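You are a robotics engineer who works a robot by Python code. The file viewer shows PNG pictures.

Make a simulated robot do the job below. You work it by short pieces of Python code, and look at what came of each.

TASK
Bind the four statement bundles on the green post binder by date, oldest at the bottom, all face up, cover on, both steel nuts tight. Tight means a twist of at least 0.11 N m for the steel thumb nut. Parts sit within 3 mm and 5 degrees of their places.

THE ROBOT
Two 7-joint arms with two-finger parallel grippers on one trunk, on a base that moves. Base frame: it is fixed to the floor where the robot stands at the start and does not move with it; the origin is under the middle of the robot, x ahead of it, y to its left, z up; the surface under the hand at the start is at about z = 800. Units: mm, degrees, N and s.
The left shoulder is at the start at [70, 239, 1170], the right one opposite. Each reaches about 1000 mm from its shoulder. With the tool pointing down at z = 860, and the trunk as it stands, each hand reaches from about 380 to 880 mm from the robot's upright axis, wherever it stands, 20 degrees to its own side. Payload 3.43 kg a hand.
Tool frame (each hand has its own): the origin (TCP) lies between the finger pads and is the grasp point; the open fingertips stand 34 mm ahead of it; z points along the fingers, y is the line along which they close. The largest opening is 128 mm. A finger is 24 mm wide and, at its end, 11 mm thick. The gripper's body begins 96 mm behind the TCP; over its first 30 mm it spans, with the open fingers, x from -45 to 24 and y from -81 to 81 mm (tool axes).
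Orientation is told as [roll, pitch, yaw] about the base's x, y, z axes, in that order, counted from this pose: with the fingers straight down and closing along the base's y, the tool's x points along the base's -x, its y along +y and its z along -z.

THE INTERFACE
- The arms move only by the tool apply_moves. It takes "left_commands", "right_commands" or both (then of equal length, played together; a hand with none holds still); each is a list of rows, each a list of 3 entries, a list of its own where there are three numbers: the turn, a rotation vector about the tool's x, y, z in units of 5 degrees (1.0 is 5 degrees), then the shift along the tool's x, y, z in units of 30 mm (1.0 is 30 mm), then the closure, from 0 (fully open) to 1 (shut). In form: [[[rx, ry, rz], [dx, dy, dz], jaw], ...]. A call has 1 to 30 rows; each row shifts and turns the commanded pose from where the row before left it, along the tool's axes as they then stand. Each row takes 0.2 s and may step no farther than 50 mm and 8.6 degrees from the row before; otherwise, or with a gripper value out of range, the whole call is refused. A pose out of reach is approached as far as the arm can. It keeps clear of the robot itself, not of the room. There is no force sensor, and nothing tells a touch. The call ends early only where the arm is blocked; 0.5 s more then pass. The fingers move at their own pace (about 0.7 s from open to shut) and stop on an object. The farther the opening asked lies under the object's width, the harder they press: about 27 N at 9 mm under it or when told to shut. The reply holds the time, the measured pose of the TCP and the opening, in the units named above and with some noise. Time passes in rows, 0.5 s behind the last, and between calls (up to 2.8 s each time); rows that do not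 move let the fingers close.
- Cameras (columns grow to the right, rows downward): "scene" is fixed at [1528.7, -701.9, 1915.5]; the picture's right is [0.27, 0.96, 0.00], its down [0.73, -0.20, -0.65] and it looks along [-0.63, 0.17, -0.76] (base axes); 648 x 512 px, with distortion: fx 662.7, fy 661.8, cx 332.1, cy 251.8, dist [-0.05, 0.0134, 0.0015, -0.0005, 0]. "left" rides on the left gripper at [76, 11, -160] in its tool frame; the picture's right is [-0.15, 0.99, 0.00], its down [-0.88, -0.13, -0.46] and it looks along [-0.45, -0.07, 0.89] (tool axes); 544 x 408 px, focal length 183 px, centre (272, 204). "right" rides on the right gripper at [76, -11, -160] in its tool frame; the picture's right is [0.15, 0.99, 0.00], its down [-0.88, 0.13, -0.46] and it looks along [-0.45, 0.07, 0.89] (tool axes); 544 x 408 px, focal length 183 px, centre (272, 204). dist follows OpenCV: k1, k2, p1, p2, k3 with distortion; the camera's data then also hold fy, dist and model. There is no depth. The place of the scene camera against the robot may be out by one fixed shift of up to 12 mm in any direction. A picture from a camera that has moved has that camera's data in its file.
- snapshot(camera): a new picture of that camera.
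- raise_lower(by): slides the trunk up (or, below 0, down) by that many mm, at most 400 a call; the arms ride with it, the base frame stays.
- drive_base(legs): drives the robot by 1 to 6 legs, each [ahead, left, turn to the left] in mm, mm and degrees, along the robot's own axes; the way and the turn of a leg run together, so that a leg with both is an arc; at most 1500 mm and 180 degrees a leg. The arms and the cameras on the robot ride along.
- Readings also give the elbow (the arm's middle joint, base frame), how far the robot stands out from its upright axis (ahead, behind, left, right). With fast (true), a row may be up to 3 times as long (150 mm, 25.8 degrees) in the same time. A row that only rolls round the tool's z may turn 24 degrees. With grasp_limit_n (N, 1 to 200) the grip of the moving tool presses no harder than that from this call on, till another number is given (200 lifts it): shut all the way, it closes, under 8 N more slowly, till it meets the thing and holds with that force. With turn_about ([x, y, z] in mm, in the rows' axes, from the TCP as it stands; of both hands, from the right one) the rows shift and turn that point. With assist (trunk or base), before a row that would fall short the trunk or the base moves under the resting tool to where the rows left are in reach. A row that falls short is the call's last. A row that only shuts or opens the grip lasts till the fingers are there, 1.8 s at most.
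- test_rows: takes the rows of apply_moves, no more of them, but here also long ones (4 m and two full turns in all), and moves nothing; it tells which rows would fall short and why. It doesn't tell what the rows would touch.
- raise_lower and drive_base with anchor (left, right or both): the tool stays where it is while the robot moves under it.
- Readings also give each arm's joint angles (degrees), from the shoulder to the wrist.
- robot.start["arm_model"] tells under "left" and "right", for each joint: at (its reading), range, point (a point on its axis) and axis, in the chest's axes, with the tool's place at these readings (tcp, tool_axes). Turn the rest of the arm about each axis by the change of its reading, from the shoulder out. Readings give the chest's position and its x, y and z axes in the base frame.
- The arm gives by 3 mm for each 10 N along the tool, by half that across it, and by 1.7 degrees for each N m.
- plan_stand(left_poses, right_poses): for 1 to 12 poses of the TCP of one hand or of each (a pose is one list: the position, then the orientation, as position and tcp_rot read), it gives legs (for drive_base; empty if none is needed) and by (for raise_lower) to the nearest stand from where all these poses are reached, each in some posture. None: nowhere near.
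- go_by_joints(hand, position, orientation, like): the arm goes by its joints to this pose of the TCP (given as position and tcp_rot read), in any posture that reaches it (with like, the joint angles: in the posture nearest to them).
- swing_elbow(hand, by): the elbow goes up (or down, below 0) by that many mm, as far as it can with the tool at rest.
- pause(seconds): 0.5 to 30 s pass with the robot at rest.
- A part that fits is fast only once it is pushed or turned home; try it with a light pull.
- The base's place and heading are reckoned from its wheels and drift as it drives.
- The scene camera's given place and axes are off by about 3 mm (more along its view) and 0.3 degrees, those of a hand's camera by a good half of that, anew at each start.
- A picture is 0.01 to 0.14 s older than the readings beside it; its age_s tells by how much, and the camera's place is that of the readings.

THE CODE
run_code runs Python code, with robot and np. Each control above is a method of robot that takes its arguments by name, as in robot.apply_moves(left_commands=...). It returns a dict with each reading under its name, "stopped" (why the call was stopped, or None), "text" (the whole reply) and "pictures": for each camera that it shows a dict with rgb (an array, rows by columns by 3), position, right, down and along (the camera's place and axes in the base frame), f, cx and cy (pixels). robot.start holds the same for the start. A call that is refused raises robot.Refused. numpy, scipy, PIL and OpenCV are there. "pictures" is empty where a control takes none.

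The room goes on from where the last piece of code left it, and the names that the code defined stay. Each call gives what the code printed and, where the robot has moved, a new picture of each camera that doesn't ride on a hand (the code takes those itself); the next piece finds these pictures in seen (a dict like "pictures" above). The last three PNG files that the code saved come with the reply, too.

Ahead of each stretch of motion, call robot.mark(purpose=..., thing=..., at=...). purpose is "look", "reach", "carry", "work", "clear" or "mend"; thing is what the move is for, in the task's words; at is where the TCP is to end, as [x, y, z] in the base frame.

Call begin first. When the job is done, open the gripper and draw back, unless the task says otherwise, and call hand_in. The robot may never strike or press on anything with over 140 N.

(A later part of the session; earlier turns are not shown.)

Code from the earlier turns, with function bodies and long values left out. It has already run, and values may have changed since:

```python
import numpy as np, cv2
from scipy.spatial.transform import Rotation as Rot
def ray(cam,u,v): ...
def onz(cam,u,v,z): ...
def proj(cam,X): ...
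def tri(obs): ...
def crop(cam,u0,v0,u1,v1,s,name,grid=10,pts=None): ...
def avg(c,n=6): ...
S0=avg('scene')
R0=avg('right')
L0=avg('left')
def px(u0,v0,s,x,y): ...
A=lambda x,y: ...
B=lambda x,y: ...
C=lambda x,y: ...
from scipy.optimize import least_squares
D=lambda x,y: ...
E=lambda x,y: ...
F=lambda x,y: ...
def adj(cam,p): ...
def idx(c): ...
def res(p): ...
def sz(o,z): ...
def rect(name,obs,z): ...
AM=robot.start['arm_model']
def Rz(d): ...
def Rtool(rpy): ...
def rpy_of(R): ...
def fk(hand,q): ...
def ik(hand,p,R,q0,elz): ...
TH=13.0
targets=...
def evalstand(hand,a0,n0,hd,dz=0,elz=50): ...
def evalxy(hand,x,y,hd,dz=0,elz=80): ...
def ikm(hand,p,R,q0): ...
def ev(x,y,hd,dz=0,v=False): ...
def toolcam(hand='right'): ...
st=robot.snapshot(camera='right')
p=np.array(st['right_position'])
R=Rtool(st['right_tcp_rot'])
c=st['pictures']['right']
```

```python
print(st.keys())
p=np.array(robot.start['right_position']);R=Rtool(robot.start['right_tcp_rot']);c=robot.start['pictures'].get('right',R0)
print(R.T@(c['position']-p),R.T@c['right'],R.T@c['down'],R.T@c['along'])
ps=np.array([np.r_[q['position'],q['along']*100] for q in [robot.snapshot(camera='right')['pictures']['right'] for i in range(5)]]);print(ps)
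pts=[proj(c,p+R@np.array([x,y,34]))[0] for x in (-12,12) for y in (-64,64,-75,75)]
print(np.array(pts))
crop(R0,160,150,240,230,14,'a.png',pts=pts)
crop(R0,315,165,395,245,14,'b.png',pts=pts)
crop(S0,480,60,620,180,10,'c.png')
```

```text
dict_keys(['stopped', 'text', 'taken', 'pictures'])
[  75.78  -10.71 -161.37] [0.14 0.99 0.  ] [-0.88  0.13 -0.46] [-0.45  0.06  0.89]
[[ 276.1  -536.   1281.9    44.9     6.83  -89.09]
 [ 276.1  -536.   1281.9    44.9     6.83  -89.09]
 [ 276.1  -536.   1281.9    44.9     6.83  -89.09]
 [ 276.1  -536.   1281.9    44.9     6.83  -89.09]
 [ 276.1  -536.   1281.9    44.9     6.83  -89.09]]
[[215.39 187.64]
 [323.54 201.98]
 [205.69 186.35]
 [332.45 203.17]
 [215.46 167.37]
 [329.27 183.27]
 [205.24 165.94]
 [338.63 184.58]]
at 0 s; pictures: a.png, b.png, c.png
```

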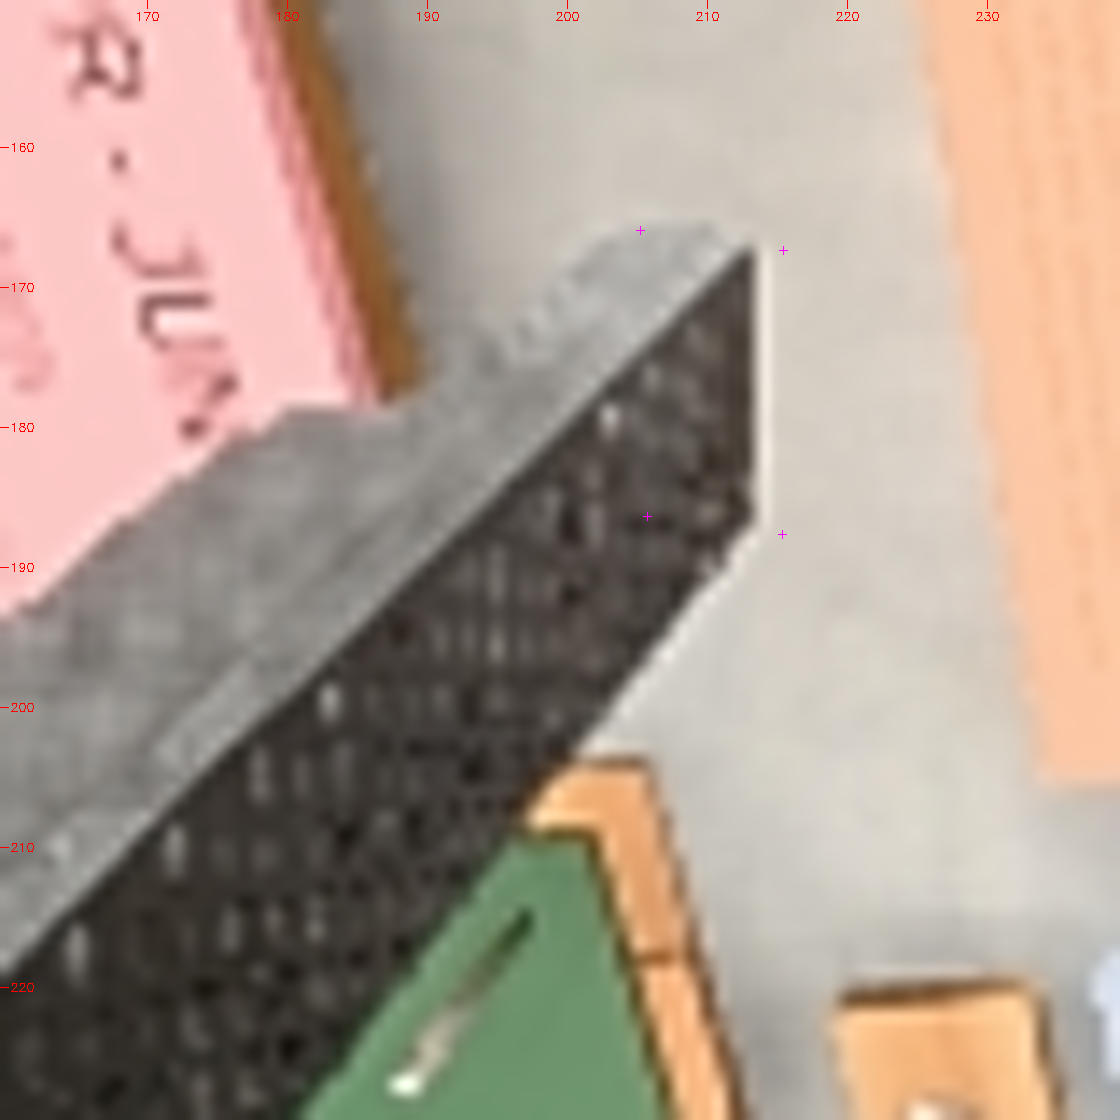

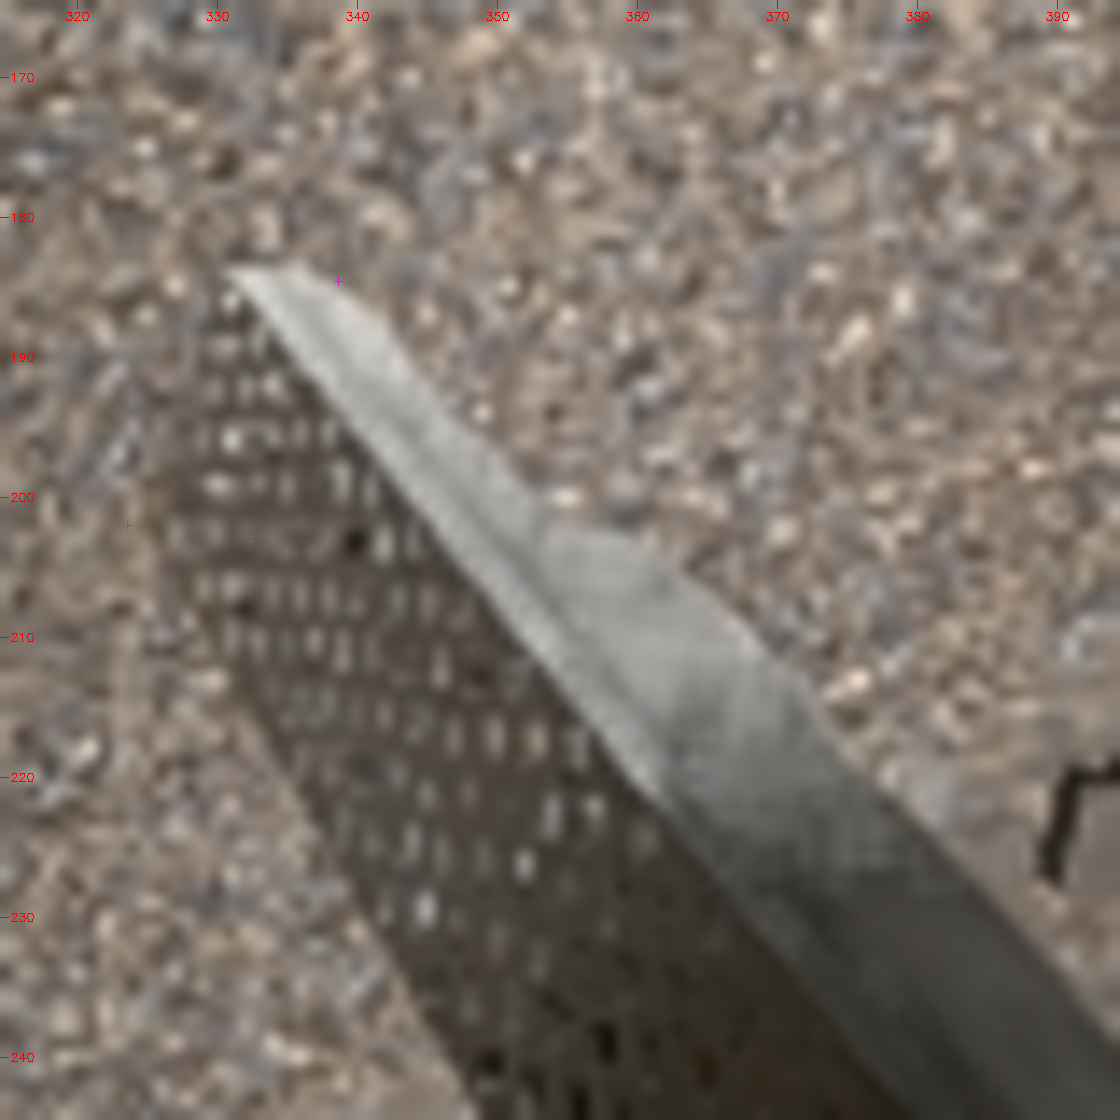

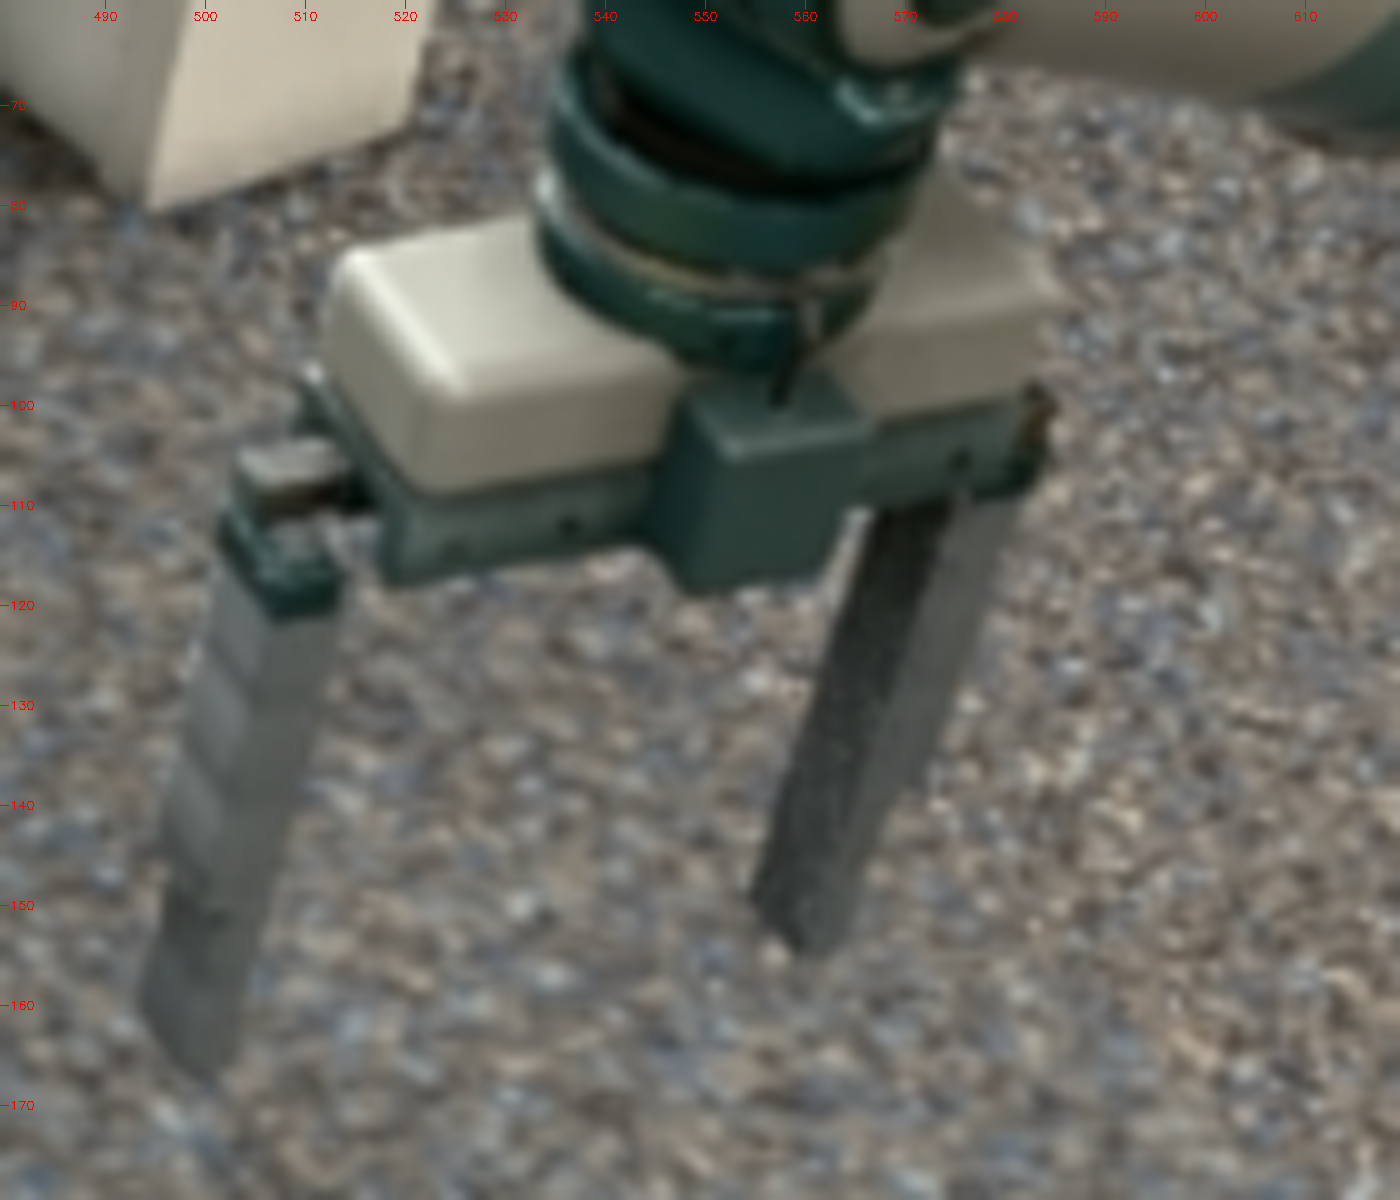

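```python
robot.mark(purpose='reach',thing='JAN-MAR 2026 statement bundle',at=[876,-452,895])
r=robot.drive_base(legs=[[410,50,0]]); print(r['text']); last=r
R1=avg('right',4); print({k:v for k,v in R1.items() if k!='rgb'})
crop(R1,60,0,400,260,5,'a.png',grid=20)
```

```text
time_s: 3.3
left_position: [1051.7, 19.1, 1047.7]
left_tcp_rot: [0.1, 0.1, -0.4]
left_width: 127.8
left_joint angles: [85.1, 5.5, -62.5, 78.8, 79.0, -115.4, 69.6]
left_elbow: [909.9, 298.0, 1149.4]
right_position: [761.4, -476.4, 1119.2]
right_tcp_rot: [0.1, 0.2, -0.3]
right_width: 127.9
right_joint angles: [19.1, 125.3, -15.7, 121.3, 122.1, -78.9, 17.2]
right_elbow: [429.0, -545.0, 1407.7]
trunk travel left (down, up): [-650.0, 290.0]
robot x, y, heading: [412.1, 47.6, -0.3]
stands out: [692.0, 299.0, 330.0, 680.0]
chest position: [415.9, 48.0, 1170.3]
chest axes: [[1.0, -0.0051, -0.0039], [0.0051, 1.0, 0.002], [0.0039, -0.002, 1.0]]
{'position': array([ 686.1, -488.3, 1281. ]), 'right': array([-0.14,  0.99,  0.  ]), 'down': array([0.88, 0.12, 0.45]), 'along': array([ 0.45,  0.07, -0.89]), 'f': 182.7, 'cx': 272.0, 'cy': 204.0, 'age_s': 0.043}
at 3 s; pictures: scene, a.png
```

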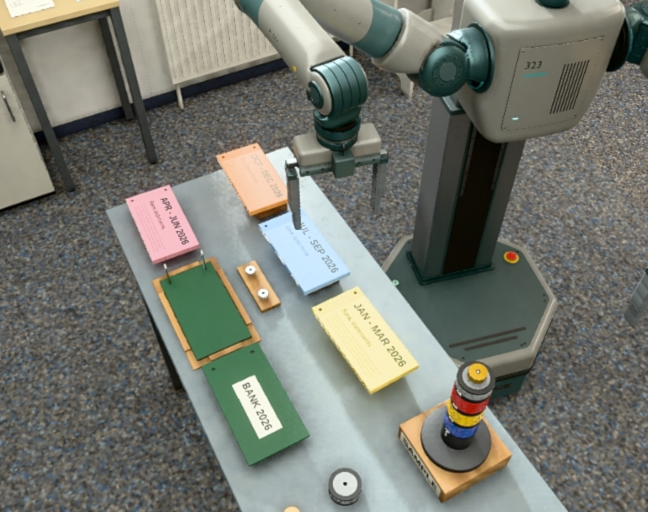

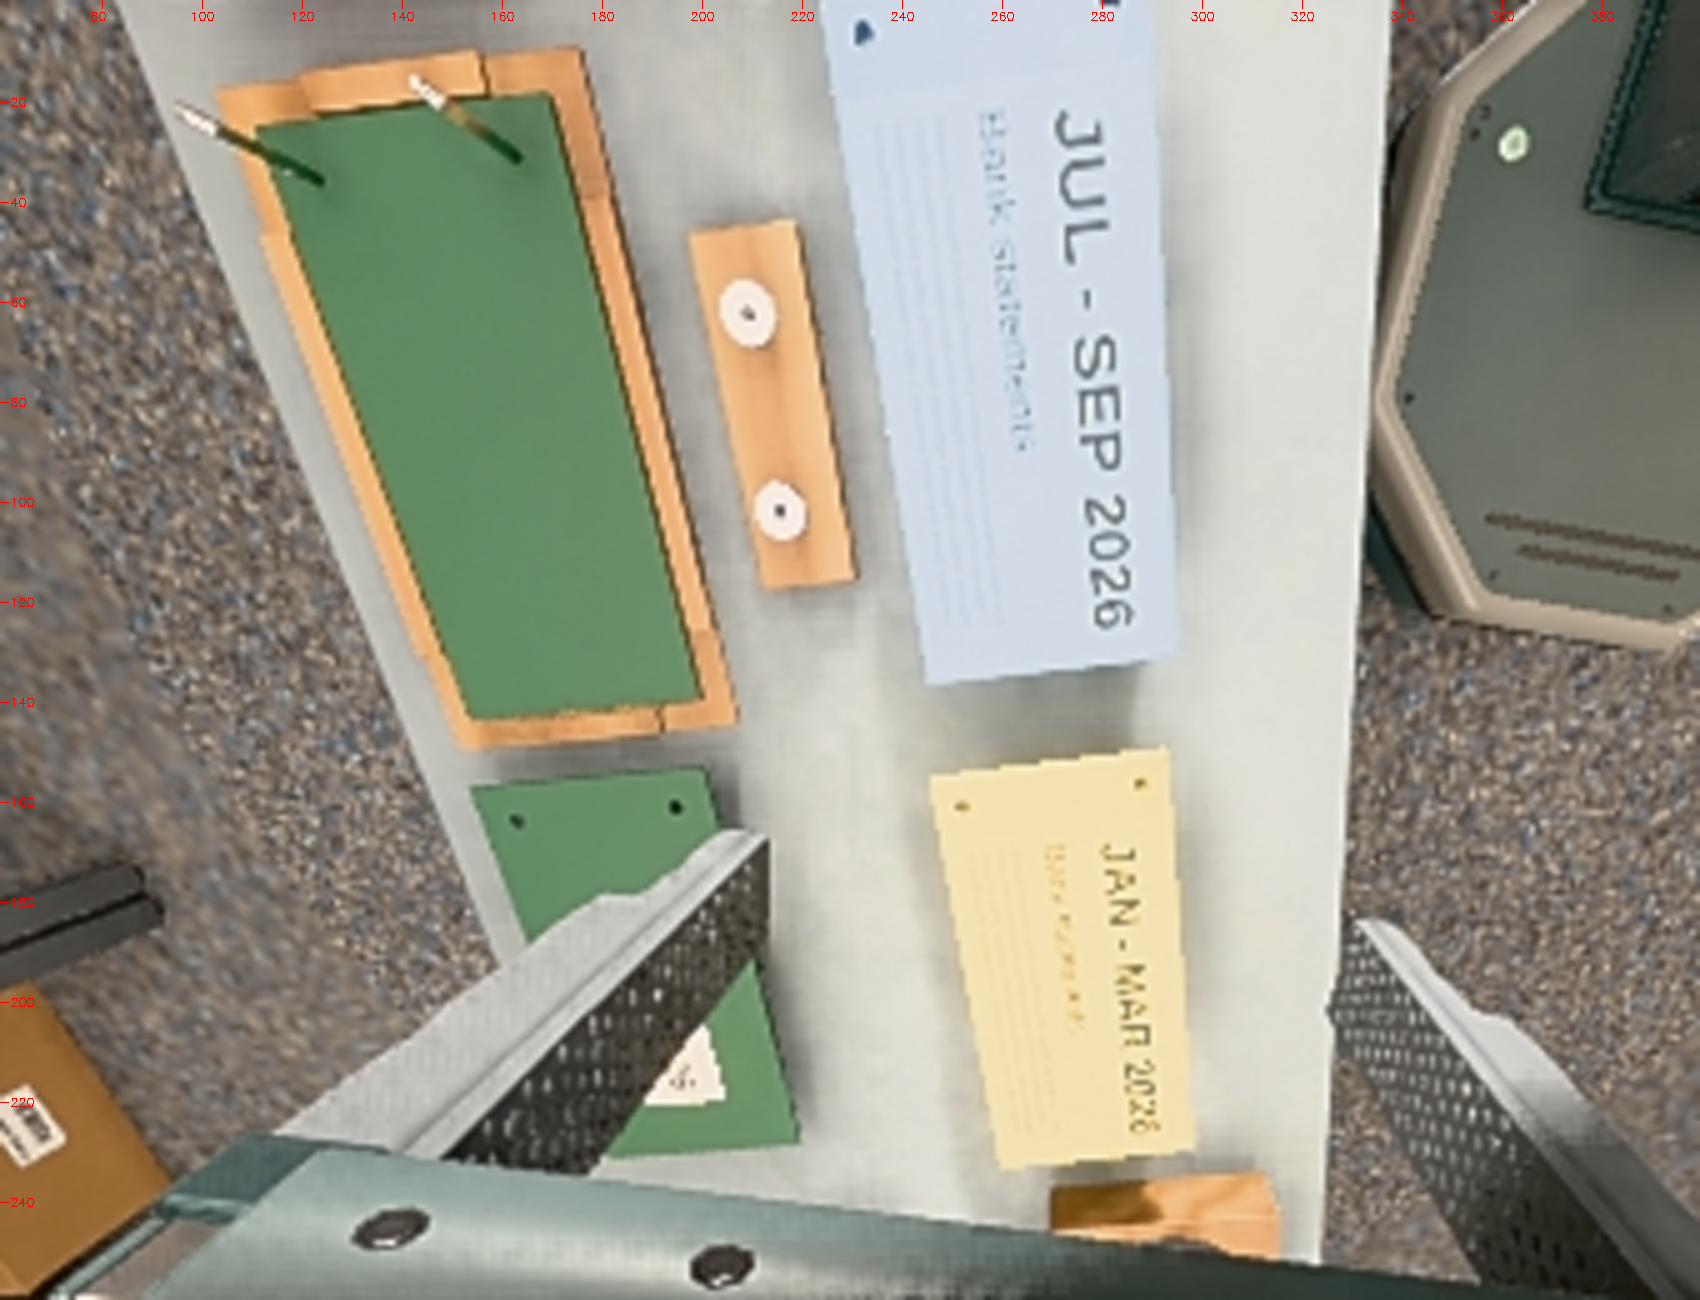

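```python
G=lambda x,y:(R1,)+px(60,0,5,x,y)
chk={'ye h1':(G(962,805),(796.5,-516.05,870.3)),'ye h2':(G(1140,783),(775.3,-438.46,870.3)),
'ye c3':(G(1195,1150),(964.9,-373.6,870.3)),'ye c4':(G(1002,1170),(992.8,-475.8,870.3)),
'cv h1':(G(517,821),(846.7,-737.9,826.3)),'cv h2':(G(675,807),(828.2,-659.8,826.3)),
'n1':(G(748,313),(622.6,-624.2,822.5)),'n2':(G(780,510),(691.2,-610.6,822.5)),
'bl h1':(G(864,33),(550.8,-572,870.3)),'bl c3':(G(1179,655),(722.2,-433.6,870.3)),'bl c4':(G(927,686),(748.1,-535.7,870.3)),
'p1':(G(180,108),(601.6,-795,871.6)),'p2':(G(413,80),(584.5,-716.4,871.6)),'p1b':(G(322,182),(602.3,-795.6,806.8)),'p2b':(G(519,159),(584.7,-717,806.8))}
for k,(o,X) in chk.items(): print(k,onz(R1,o[1],o[2],X[2])-X)
for i in range(3):
    t=robot.test_rows(right_commands=[[[0,0,0],[0,0,0],0]]); print(t['text'])
print({k:np.array(v).tolist() for k,v in R1.items() if k!='rgb'})
print(r['pictures'].keys())
```

```text
ye h1 [-6.4 -2.3  0. ]
ye h2 [-6.06 -2.36  0.  ]
ye c3 [-5.66 -2.43  0.  ]
ye c4 [-5.8  -2.51  0.  ]
cv h1 [-6.22 -3.85  0.  ]
cv h2 [-5.95 -3.21  0.  ]
n1 [-6.37 -1.26  0.  ]
n2 [-6.72 -1.94  0.  ]
bl h1 [-6.73 -0.83  0.  ]
bl c3 [-7.5  -0.51  0.  ]
bl c4 [-6.34 -1.98  0.  ]
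p1 [-6.81 -2.07  0.  ]
p2 [-7.75 -2.76  0.  ]
p1b [-6.95 -1.07  0.  ]
p2b [-7.46 -1.56  0.  ]
every row is in reach
every row is in reach
every row is in reach
{'position': [686.1, -488.3, 1281.0], 'right': [-0.1405, 0.9901, 0.002], 'down': [0.883, 0.1244, 0.4526], 'along': [0.4479, 0.0654, -0.8916], 'f': 182.7, 'cx': 272.0, 'cy': 204.0, 'age_s': 0.043}
dict_keys([])
at 3 s; pictures: scene
```

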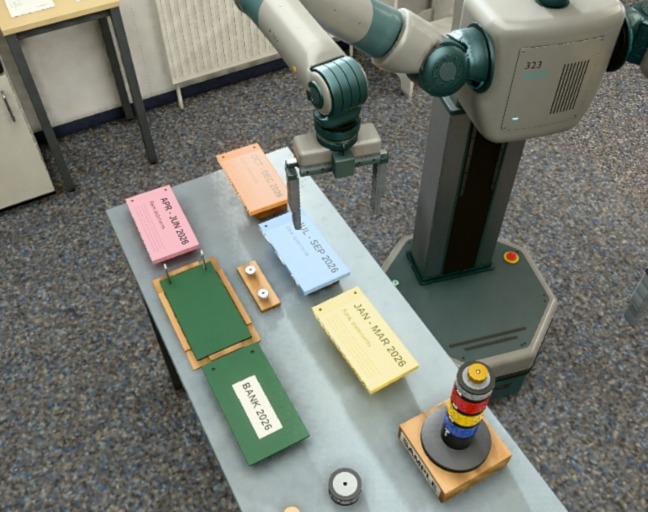

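```python
from scipy.spatial.transform import Slerp
from scipy.ndimage import gaussian_filter1d
DR=np.array([-6.5,-2.1,0])
class St: pass
H=St(); H.p=np.array(last['right_position']); H.R=Rtool(last['right_tcp_rot']); H.jaw=0.; H.log=[]
def mkrows(poses,jaws,p0=None,R0_=None):
    p=H.p if p0 is None else p0; R=H.R if R0_ is None else R0_; rows=[]
    for (q,Q),j in zip(poses,jaws):
        rv=np.degrees(Rot.from_matrix(R.T@Q).as_rotvec())/5; d=R.T@(q-p)/30
        rows.append([[float(x) for x in rv],[float(x) for x in d],float(j)]); p,R=q,Q
    return rows
def path(way,Rend,vmax=44,wmax=7.5,blend=25,nmin=2,jaw=None,rspan=(0,1),jspan=(0,1)):
    # polyline from the commanded pose through way, corners rounded, eased at both ends
    W=np.array([H.p]+[np.array(w,float) for w in way]); L=np.r_[0,np.cumsum(np.linalg.norm(np.diff(W,axis=0),axis=1))]
    ang=np.degrees(Rot.from_matrix(H.R.T@Rend).magnitude())
    N=max(int(L[-1]*2),20); s=np.linspace(0,L[-1],N)
    dense=np.c_[[np.interp(s,L,W[:,i]) for i in range(3)]].T if L[-1]>1e-6 else np.repeat(W[:1],N,0)
    if len(W)>2 and blend>0:
        pad=N-1; ext=np.r_[2*dense[0]-dense[pad:0:-1],dense,2*dense[-1]-dense[-2:-pad-2:-1]]
        dense=gaussian_filter1d(ext,blend,axis=0)[pad:pad+N]
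    sl=Slerp([0,1],Rot.from_matrix([H.R,Rend]))
    for n in range(nmin,31):
        t=np.arange(1,n+1)/n; k=min(.45,2.2/n)
        u=np.where(t<k,t*t/(2*k),np.where(t>1-k,1-k-(1-t)**2/(2*k),t-k/2))/(1-k); u=np.clip(u,0,1)
        ps=np.c_[[np.interp(u,np.linspace(0,1,N),dense[:,i]) for i in range(3)]].T; ps[-1]=W[-1]
        ur=np.clip((u-rspan[0])/(rspan[1]-rspan[0]),0,1)
        if np.linalg.norm(np.diff(np.r_[[H.p],ps],axis=0),axis=1).max()<=vmax and np.diff(np.r_[0,ur]).max()*ang<=wmax: break
    j1=H.jaw if jaw is None else jaw
    uj=np.clip((u-jspan[0])/(jspan[1]-jspan[0]),0,1)
    return [(p,sl(x).as_matrix()) for p,x in zip(ps,ur)],list(H.jaw+(j1-H.jaw)*uj)
def campose(c):
    Rc=np.c_[c['right'],c['down'],c['along']]; U,_,V=np.linalg.svd(Rc); return np.array(c['position'],float),U@V
def run(poses,jaws,test=True,**kw):
    global last
    rows=mkrows(poses,jaws)
    if test:
        t=robot.test_rows(right_commands=rows)
        if 'every row is in reach' not in t['text']: print('NOT RUN:',t['text']); return None
    r=robot.apply_moves(right_commands=rows,**kw); last=r
    H.p,H.R=poses[-1]; H.p=np.array(H.p,float); H.jaw=jaws[-1]
    H.log.append(r)
    print('t',r['time_s'],'rows',len(rows),'stopped',r['stopped'],'| pos',r['right_position'],'rot',r['right_tcp_rot'],'w',r['right_width'],'| err',np.array(r['right_position'])-H.p,np.array(r['right_tcp_rot'])-rpy_of(H.R),'| q',r['right_joint angles'])
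    return r
def go(way,rpy,**kw):
    ex={k:kw.pop(k) for k in ['grasp_limit_n','test'] if k in kw}
    R=Rtool(rpy) if np.shape(rpy)==(3,) else rpy
    return run(*path(way,R,**kw),**ex)
robot.mark(purpose='reach',thing='JAN-MAR 2026 statement bundle',at=[870.5,-455,895])
r=go([[870.5,-455,965],[870.5,-455,922]],[0,0,15.1],rspan=(0,.8))
print(r['text']); print(r['pictures'].keys())
Y1=avg('right',4); print({k:np.array(v).tolist() for k,v in Y1.items() if k!='rgb'})
print(Rtool(r['right_tcp_rot']).T@(Y1['position']-r['right_position']))
crop(Y1,140,30,400,260,6,'a.png',grid=20)
```

```text
t 6.2 rows 8 stopped None | pos [868.8, -454.0, 924.6] rot [-0.2, -0.1, 15.0] w 127.9 | err [-1.7  1.   2.6] [-0.2 -0.1 -0.1] | q [-26.5, 117.3, 4.9, 116.5, 102.9, -58.5, 15.4]
time_s: 6.2
left_position: [1050.5, 21.0, 1047.8]
left_tcp_rot: [0.1, 0.1, -0.4]
left_width: 127.8
left_joint angles: [85.1, 5.5, -62.4, 79.0, 79.0, -115.5, 69.8]
left_elbow: [909.9, 298.0, 1149.4]
right_position: [868.8, -454.0, 924.6]
right_tcp_rot: [-0.2, -0.1, 15.0]
right_width: 127.9
right_joint angles: [-26.5, 117.3, 4.9, 116.5, 102.9, -58.5, 15.4]
right_elbow: [595.9, -571.5, 1336.6]
right joints allow a turn about the tool's z of: [180.0, -190.0]
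trunk travel left (down, up): [-650.0, 290.0]
robot x, y, heading: [412.2, 47.7, -0.3]
stands out: [691.0, 299.0, 330.0, 707.0]
chest position: [416.0, 48.0, 1170.1]
chest axes: [[1.0, -0.0052, -0.0039], [0.0052, 1.0, 0.002], [0.0039, -0.002, 1.0]]
dict_keys([])
{'position': [799.0, -485.9, 1085.3], 'right': [-0.3973, 0.9177, -0.0019], 'down': [0.8162, 0.3543, 0.4564], 'along': [0.4195, 0.1798, -0.8897], 'f': 182.7, 'cx': 272.0, 'cy': 204.0, 'age_s': 0.05}
[  75.4   -13.31 -160.79]
at 6 s; pictures: scene, a.png
```

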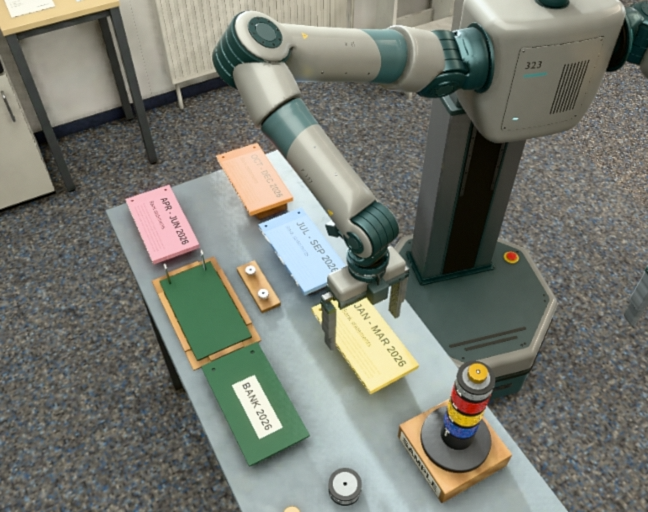

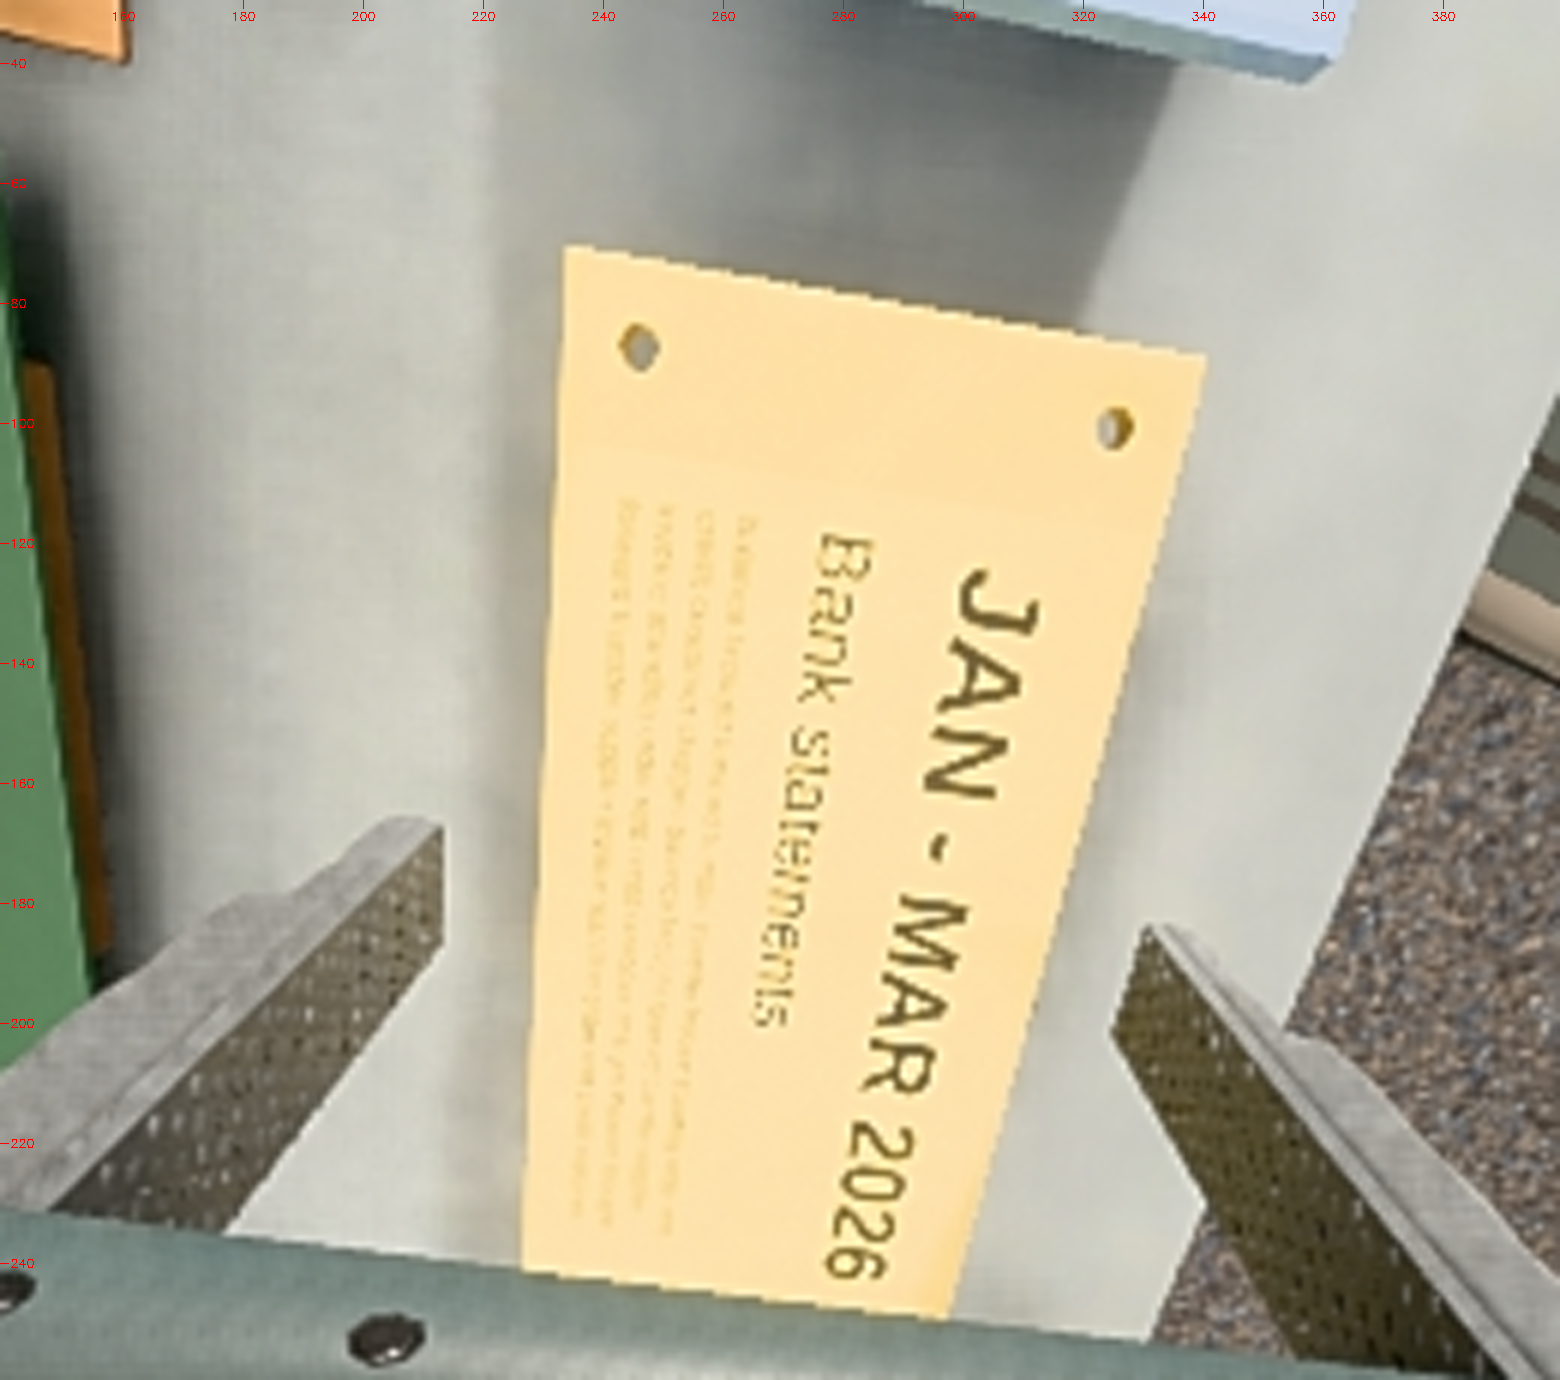

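```python
for i in range(3):
    q=robot.snapshot(camera='left'); c=q['pictures']['left']; print(c['position'],np.array(c['along']).tolist(),q['taken'])
samples=[]
def addsample(r,c,hand='right'):
    pc,Rc=campose(c); R=Rtool(r[hand+'_tcp_rot']); samples.append((R.T@(pc-r[hand+'_position']),R.T@Rc,Rc.T@(np.array(r[hand+'_position'])-pc)))
addsample(robot.start,R0); addsample(dict(right_position=[761.4,-476.4,1119.2],right_tcp_rot=[.1,.2,-.3]),R1); addsample(last,Y1)
for s in samples: print(s[0],s[1].T.ravel().round(4).tolist())
from scipy.ndimage import map_coordinates
def edgepts(cam,X0_,X1_,nrm,n=40,hw=4.,ch=None):
    # sub-pixel edge points along the projected 3D segment; searched along nrm (3D unit)
    im=cam['rgb'].astype(float); out=[]
    for t in np.linspace(0,1,n):
        X=X0_+(X1_-X0_)*t; a=proj(cam,X)[0]; b=proj(cam,X+nrm)[0]; d=(b-a)/np.linalg.norm(b-a)
        s=np.arange(-hw,hw+.01,.1); P_=a+s[:,None]*d
        v=np.c_[[map_coordinates(im[...,k],[P_[:,1],P_[:,0]],order=1) for k in range(3)]].T
        i0,i1=v[:12].mean(0),v[-12:].mean(0); w=i1-i0
        if np.linalg.norm(w)<20: continue
        f=(v-i0)@w/(w@w); cr=np.where((f[:-1]<.5)&(f[1:]>=.5))[0]
        if len(cr)==0: continue
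        k=cr[0]; out.append(a+d*(s[k]+.1*(.5-f[k])/(f[k+1]-f[k])))
    return np.array(out)
def fitrect(cam,hm,yaw,z,W=106.,e=12.5,far=150,free_z=False,it=2,hw=4.):
    # hm: mid-point of the hole-end edge
    for _ in range(it):
        a=np.array([np.cos(np.radians(yaw)),np.sin(np.radians(yaw)),0]); b=np.array([-a[1],a[0],0]); o=np.array([hm[0],hm[1],z])
        e0=edgepts(cam,o-b*(W/2-4),o+b*(W/2-4),-a,hw=hw)
        segs=[(4,62),(125,far)] if far>125 else [(4,far)]
        e1=np.concatenate([edgepts(cam,o-b*W/2+a*s0,o-b*W/2+a*s1,-b,hw=hw).reshape(-1,2) for s0,s1 in segs])
        e2=np.concatenate([edgepts(cam,o+b*W/2+a*s0,o+b*W/2+a*s1,b,hw=hw).reshape(-1,2) for s0,s1 in segs])
        Q=[np.array([onz(cam,u,v,z) for u,v in E_]) for E_ in (e0,e1,e2)]
        def f(p):
            a=np.array([np.cos(np.radians(p[2])),np.sin(np.radians(p[2])),0]); b=np.array([-a[1],a[0],0]); o=np.array([p[0],p[1],z])
            return np.r_[(Q[0]-o)@a,(Q[1]-o)@b+p[3]/2,(Q[2]-o)@b-p[3]/2]
        s=least_squares(f,[hm[0],hm[1],yaw,W],loss='soft_l1',f_scale=.3); hm=s.x[:2]; yaw=s.x[2]; W=s.x[3]
    def ang(q): 
        d=np.linalg.svd(q[:,:2]-q[:,:2].mean(0))[2][0]; return (np.degrees(np.arctan2(d[1],d[0]))+45)%90-45
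    print('edge mid',hm,'yaw %.2f W %.2f rms %.2f'%(yaw,W,np.std(s.fun)),'edge angles',np.array([ang(q) for q in Q]),[len(q) for q in Q])
    return np.array([hm[0],hm[1],z]),yaw,W
def hole(cam,X,rad=7):
    # centre of the region that differs from the sheet colour
    u,v=proj(cam,X)[0]; im=cam['rgb'].astype(float); K=8
    for _ in range(3):
        g=np.arange(-rad,rad+.01,1/K); U,V=np.meshgrid(u+g,v+g); rr=np.hypot(U-u,V-v)
        val=np.stack([map_coordinates(im[...,k],[V,U],order=1) for k in range(3)],-1)
        bg=np.median(val[(rr>rad-1.2)&(rr<=rad)],0); d=np.linalg.norm(val-bg,axis=-1)
        thr=.45*np.percentile(d[rr<2],25); m=(d>max(thr,14))&(rr<rad-.8)
        u,v=U[m].mean(),V[m].mean()
    Xc=onz(cam,u,v,X[2]); sc=np.linalg.norm(np.cross(onz(cam,u+1,v,X[2])-Xc,onz(cam,u,v+1,X[2])-Xc))
    return Xc,2*np.sqrt(m.sum()/K/K*sc/np.pi),(u,v)
def ab(yaw): 
    a=np.array([np.cos(np.radians(yaw)),np.sin(np.radians(yaw)),0]); return a,np.array([-a[1],a[0],0])
def measure(cam,c,yaw,z,W=106.,Lh=106.,e=12.5,**kw):
    a,b=ab(yaw); o,yaw,W=fitrect(cam,np.array([c[0],c[1],z])-a*Lh,yaw,z,W,it=3,**kw); a,b=ab(yaw)
    hs=[hole(cam,o+a*e+b*s*40) for s in (-1,1)]; h=hs[1][0]-hs[0][0]; m=(hs[0][0]+hs[1][0])/2
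    print('holes',hs[0][0],hs[1][0],'dia',round(hs[0][1],2),round(hs[1][1],2),'spacing %.2f yaw %.2f'%(np.linalg.norm(h),np.degrees(np.arctan2(-h[0],h[1]))),'from edge %.2f side %.2f'%((m-o)@a,(m-o)@b),'centre',o+a*Lh)
    return dict(o=o,yaw=yaw,W=W,h=[hs[0][0],hs[1][0]],m=m,c=o+a*Lh,uv=[hs[0][2],hs[1][2]])
mY=measure(Y1,[870.5,-455],15.1,870.3)
mY0=measure(R1,[870.5,-455],15.1,870.3,far=200,hw=3)
Y=lambda x,y:(Y1,)+px(140,30,6,x,y)
print(tri([(Y1,)+mY['uv'][0],G(962,805)]),tri([(Y1,)+mY['uv'][1],G(1140,783)]))
crop(Y1,230,70,345,115,14,'a.png',pts=mY['uv'])
```

```text
[ 974.9   30.9 1207.9] [0.4481, -0.0667, -0.8915] 
[ 974.9   30.9 1207.9] [0.4481, -0.0667, -0.8915] 
[ 974.9   30.9 1207.9] [0.4481, -0.0667, -0.8915] 
[  75.78  -10.71 -161.37] [0.1435, 0.9897, 0.0013, -0.8803, 0.1282, -0.4568, -0.4523, 0.0644, 0.8896]
[  75.8   -12.01 -161.56] [0.1457, 0.9893, 0.0002, -0.8807, 0.1298, -0.4555, -0.4507, 0.0662, 0.8902]
[  75.4   -13.31 -160.79] [0.1463, 0.9892, -0.0018, -0.8809, 0.1294, -0.4553, -0.4502, 0.0682, 0.8903]
edge mid [ 768.28 -481.92] yaw 14.95 W 107.01 rms 0.19 edge angles [15.07 14.92 14.97] [40, 80, 80]
holes [ 790.77 -518.09  870.3 ] [ 769.47 -439.35  870.3 ] dia 6.64 6.82 spacing 81.58 yaw 15.13 from edge 12.27 side 0.04 centre [ 870.69 -454.57  870.3 ]
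edge mid [ 765.85 -483.03] yaw 14.96 W 107.00 rms 0.52 edge angles [14.91 14.91 15.05] [40, 80, 80]
holes [ 784.17 -521.81  870.3 ] [ 763.65 -439.32  870.3 ] dia 25.64 25.41 spacing 85.00 yaw 13.97 from edge 8.42 side 0.31 centre [ 868.26 -455.66  870.3 ]
(array([ 790.69, -518.49,  867.92]), [0.04048953829467853, 0.04048953829446859]) (array([ 769.36, -440.18,  870.84]), [0.7280843872232621, 0.7280843872233601])
at 6 s; pictures: a.png
```

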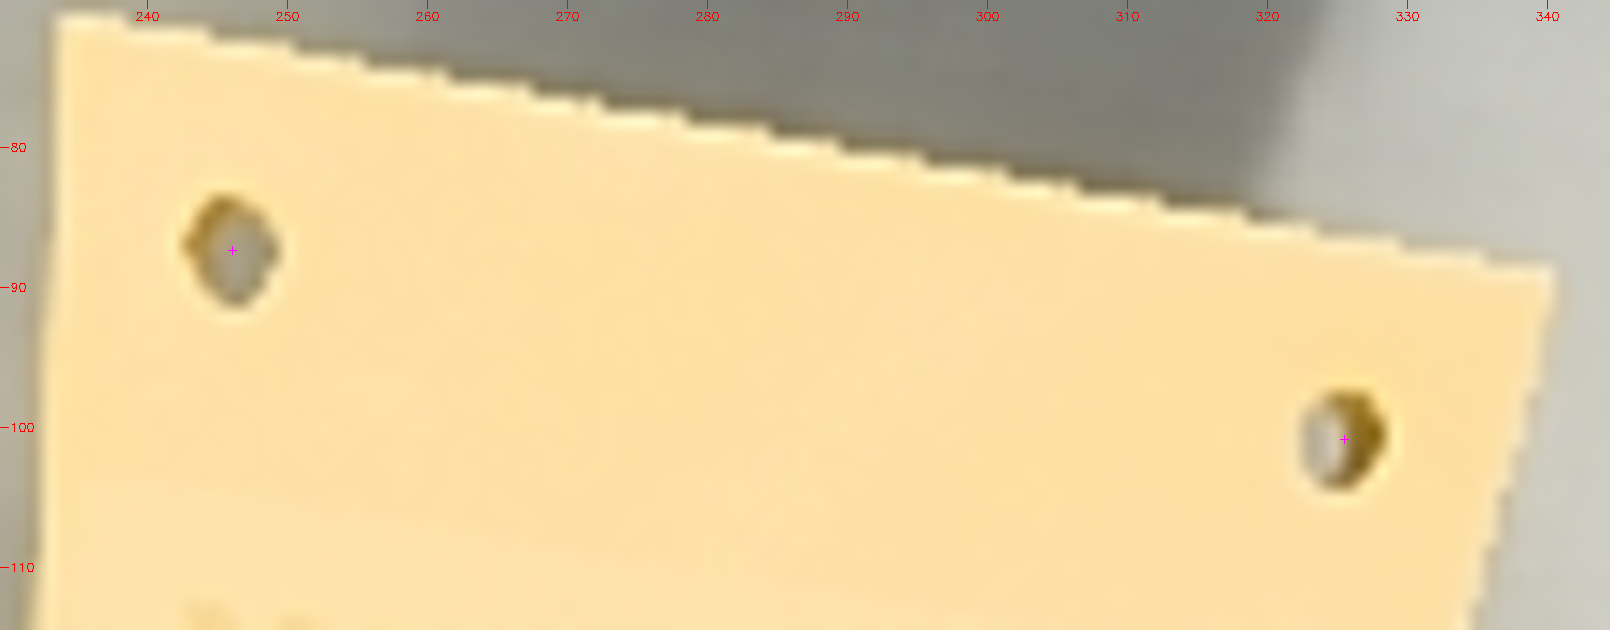

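```python
def snap(n=3,c='right'):
    q=avg(c,n); q['cx']-=.5; q['cy']-=.5; return q
for c in (Y1,R1): c['cx']=271.5; c['cy']=203.5
PC=np.array([75.8,-11.4,-160.5])
RC=Rot.from_matrix([s[1] for s in samples]).mean().as_matrix()
def toolpose(c):
    pc,Rc=campose(c); R=Rc@RC.T; return pc-R@PC,R
p,R=toolpose(Y1); print(p,rpy_of(R))
mY=measure(Y1,[870.5,-455],15.1,874.4,W=105,Lh=105,e=12)
# blue thickness
X=onz(Y1,*Y(1335,58)[1:],874.4); zs=np.arange(850,874,.1); e=[np.linalg.norm(proj(Y1,[X[0],X[1],q])[0]-Y(1307,84)[1:]) for q in zs]; print(X,874.4-zs[np.argmin(e)],min(e))
for k,(o,X) in chk.items(): print(k,onz(R1,o[1],o[2],X[2]+3.5))
pts=[proj(Y1,p+R@np.array([x,y,34]))[0] for x in (-12,12) for y in (-64,64)]
crop(Y1,195,150,345,215,10,'a.png',pts=pts)
crop(Y1,0,0,544,260,3,'b.png',grid=50)
```

```text
[ 869.45 -455.45  924.85] [-0.11 -0.05 15.06]
edge mid [ 769.03 -481.37] yaw 15.03 W 105.16 rms 0.19 edge angles [15.06 14.98 15.08] [40, 80, 80]
holes [ 791.13 -516.89  874.4 ] [ 770.22 -439.54  874.4 ] dia 6.52 6.69 spacing 80.12 yaw 15.13 from edge 12.06 side 0.03 centre [ 870.44 -454.14  874.4 ]
[ 716.1  -434.73  874.4 ] 10.699999999996862 0.5351738474241814
ye h1 [ 790.17 -516.89  873.8 ]
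ye h2 [ 769.45 -439.93  873.8 ]
ye c3 [ 958.32 -375.32  873.8 ]
ye c4 [ 985.9  -476.86  873.8 ]
cv h1 [ 840.41 -738.72  829.8 ]
cv h2 [ 822.29 -660.51  829.8 ]
n1 [ 617.44 -623.43  826.  ]
n2 [ 685.3  -610.52  826.  ]
bl h1 [ 545.75 -571.28  873.8 ]
bl c3 [ 715.26 -433.36  873.8 ]
bl c4 [ 742.14 -536.14  873.8 ]
p1 [ 596.1 -793.8  875.1]
p2 [ 578.2  -716.49  875.1 ]
p1b [ 596.66 -793.58  810.3 ]
p2b [ 578.66 -715.99  810.3 ]
at 6 s; pictures: a.png, b.png
```

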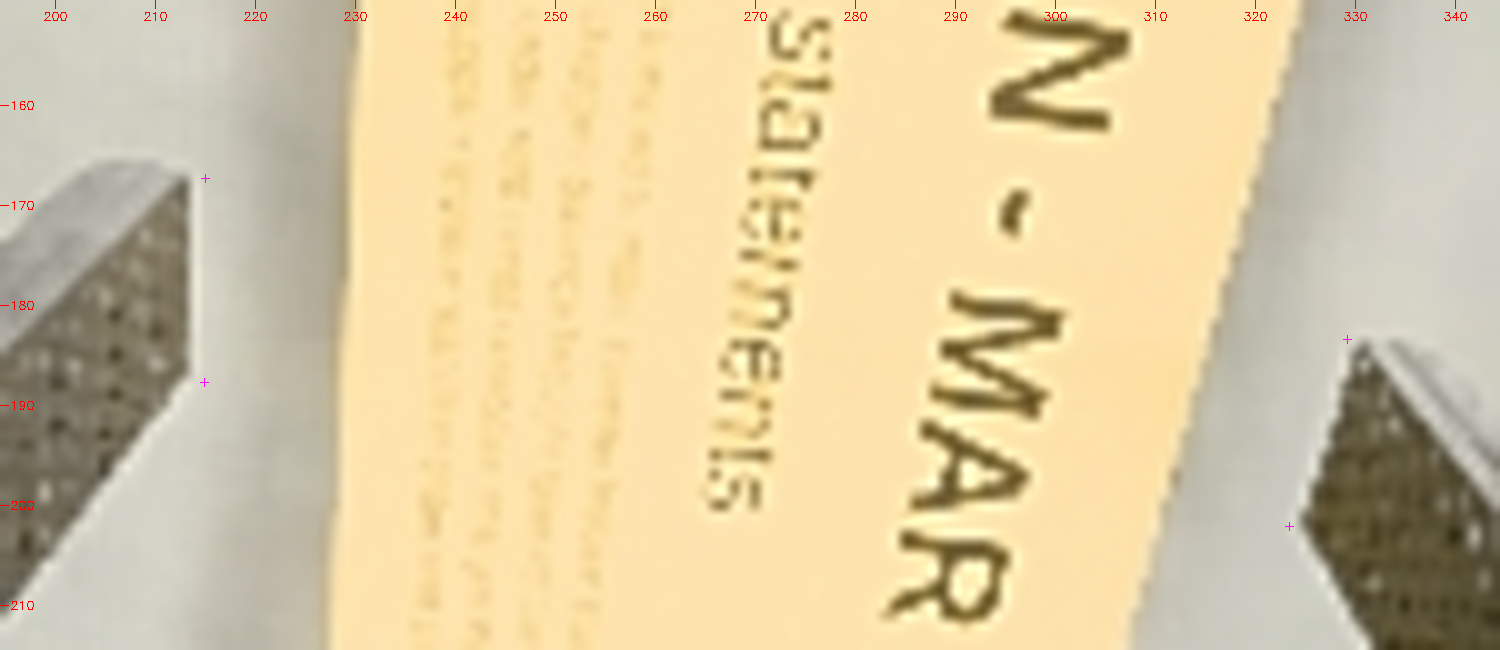

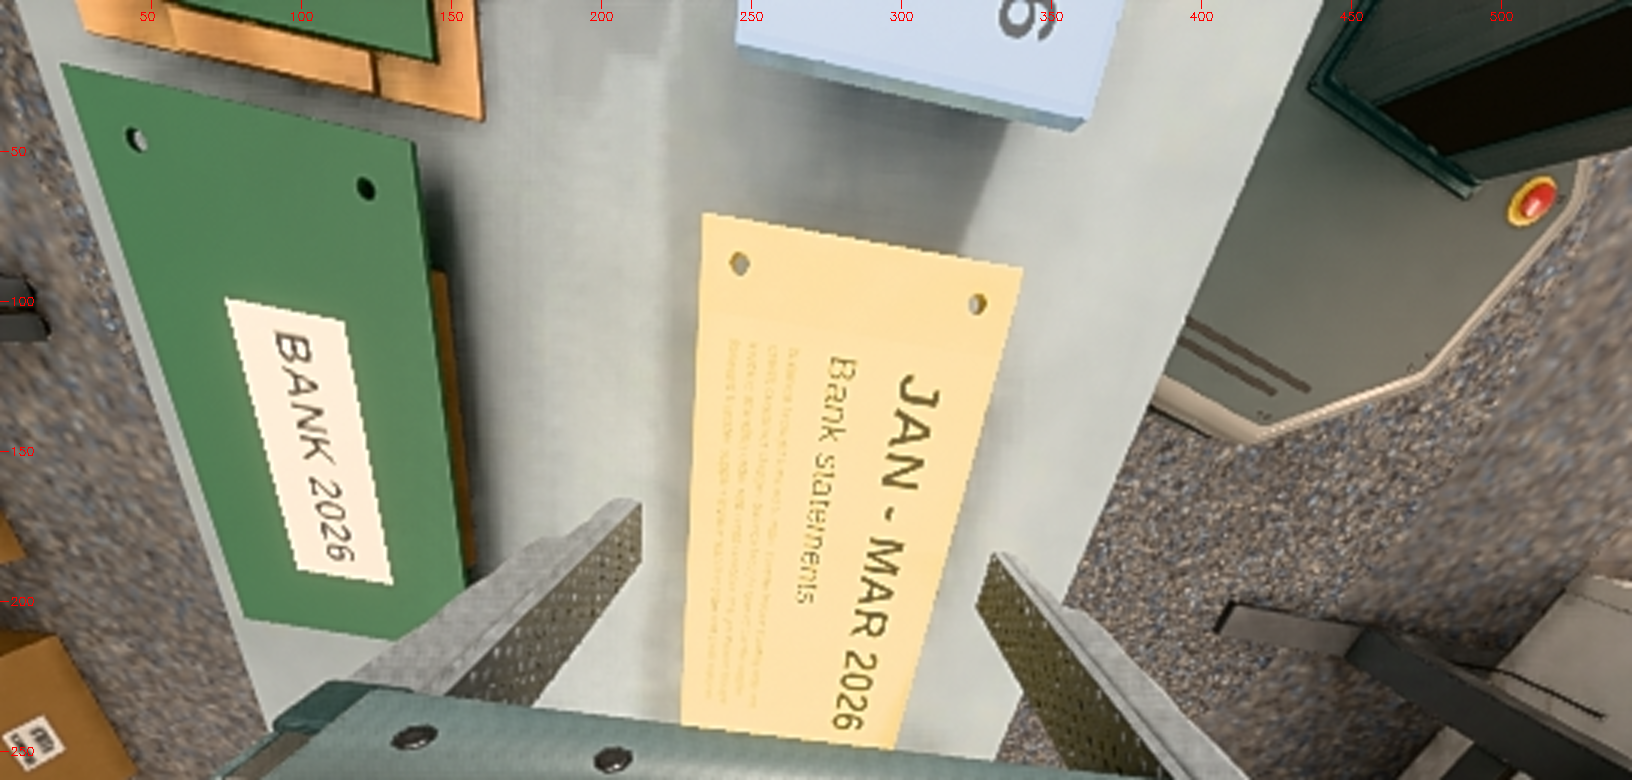

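```python
def sync(cam):
    # offset between what was commanded and where the camera says the tool is
    p,R=toolpose(cam); H.dp=H.p-p; H.dR=H.R@R.T; print('tool',p,rpy_of(R),'cmd-meas',H.dp,np.degrees(Rot.from_matrix(H.dR).as_rotvec())); return p,R
def gom(way,rpy,**kw):
    R=Rtool(rpy) if np.shape(rpy)==(3,) else rpy
    return path([np.array(w,float)+H.dp for w in way],H.dR@R,**kw)
def cat(*segs):
    P_=[];J=[]
    for s in segs: P_+=s[0];J+=s[1]
    return P_,J
def hold(seg,jaw,n=1): return [seg[0][-1]]*n,[jaw]*n
def jw(w): return 1-w/128.
sync(Y1)
g=mY['c'].copy(); g[2]=874.4-9+34
s=gom([g],[0,0,15.05],vmax=14,jaw=jw(116))
r=run(*cat(s,hold(s,1.0)))
Y2=snap(); addsample(r,Y2); p,R=sync(Y2)
print(robot.snapshot(camera='left')['pictures']['left']['position'])
mY2=measure(Y2,g,15.05,874.4,W=105,Lh=105,e=12,far=70)
crop(Y2,180,50,380,250,7,'a.png',grid=20)
crop(avg('scene',4),300,270,430,400,9,'b.png')
```

```text
tool [ 869.45 -455.45  924.85] [-0.11 -0.05 15.06] cmd-meas [ 1.05  0.45 -2.85] [0.09 0.08 0.04]
t 7.9 rows 3 stopped None | pos [868.3, -451.7, 898.2] rot [-0.2, 0.0, 15.0] w 104.4 | err [-3.19  1.99  1.65] [-0.31 -0.05 -0.09] | q [-31.2, 117.4, 5.9, 116.4, 100.6, -55.5, 17.0]
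tool [ 868.67 -452.4   899.05] [-0.15  0.09 15.12] cmd-meas [ 2.82 -1.29 -2.5 ] [ 0.26  0.03 -0.04]
[ 974.6   30.8 1208. ]
edge mid [ 768.23 -479.83] yaw 15.06 W 104.72 rms 0.14 edge angles [15.07 15.12 14.99] [40, 40, 40]
holes [ 790.06 -515.32  874.4 ] [ 769.41 -438.32  874.4 ] dia 6.64 7.04 spacing 79.73 yaw 15.02 from edge 11.89 side -0.08 centre [ 869.63 -452.55  874.4 ]
at 8 s; pictures: scene, a.png, b.png
```

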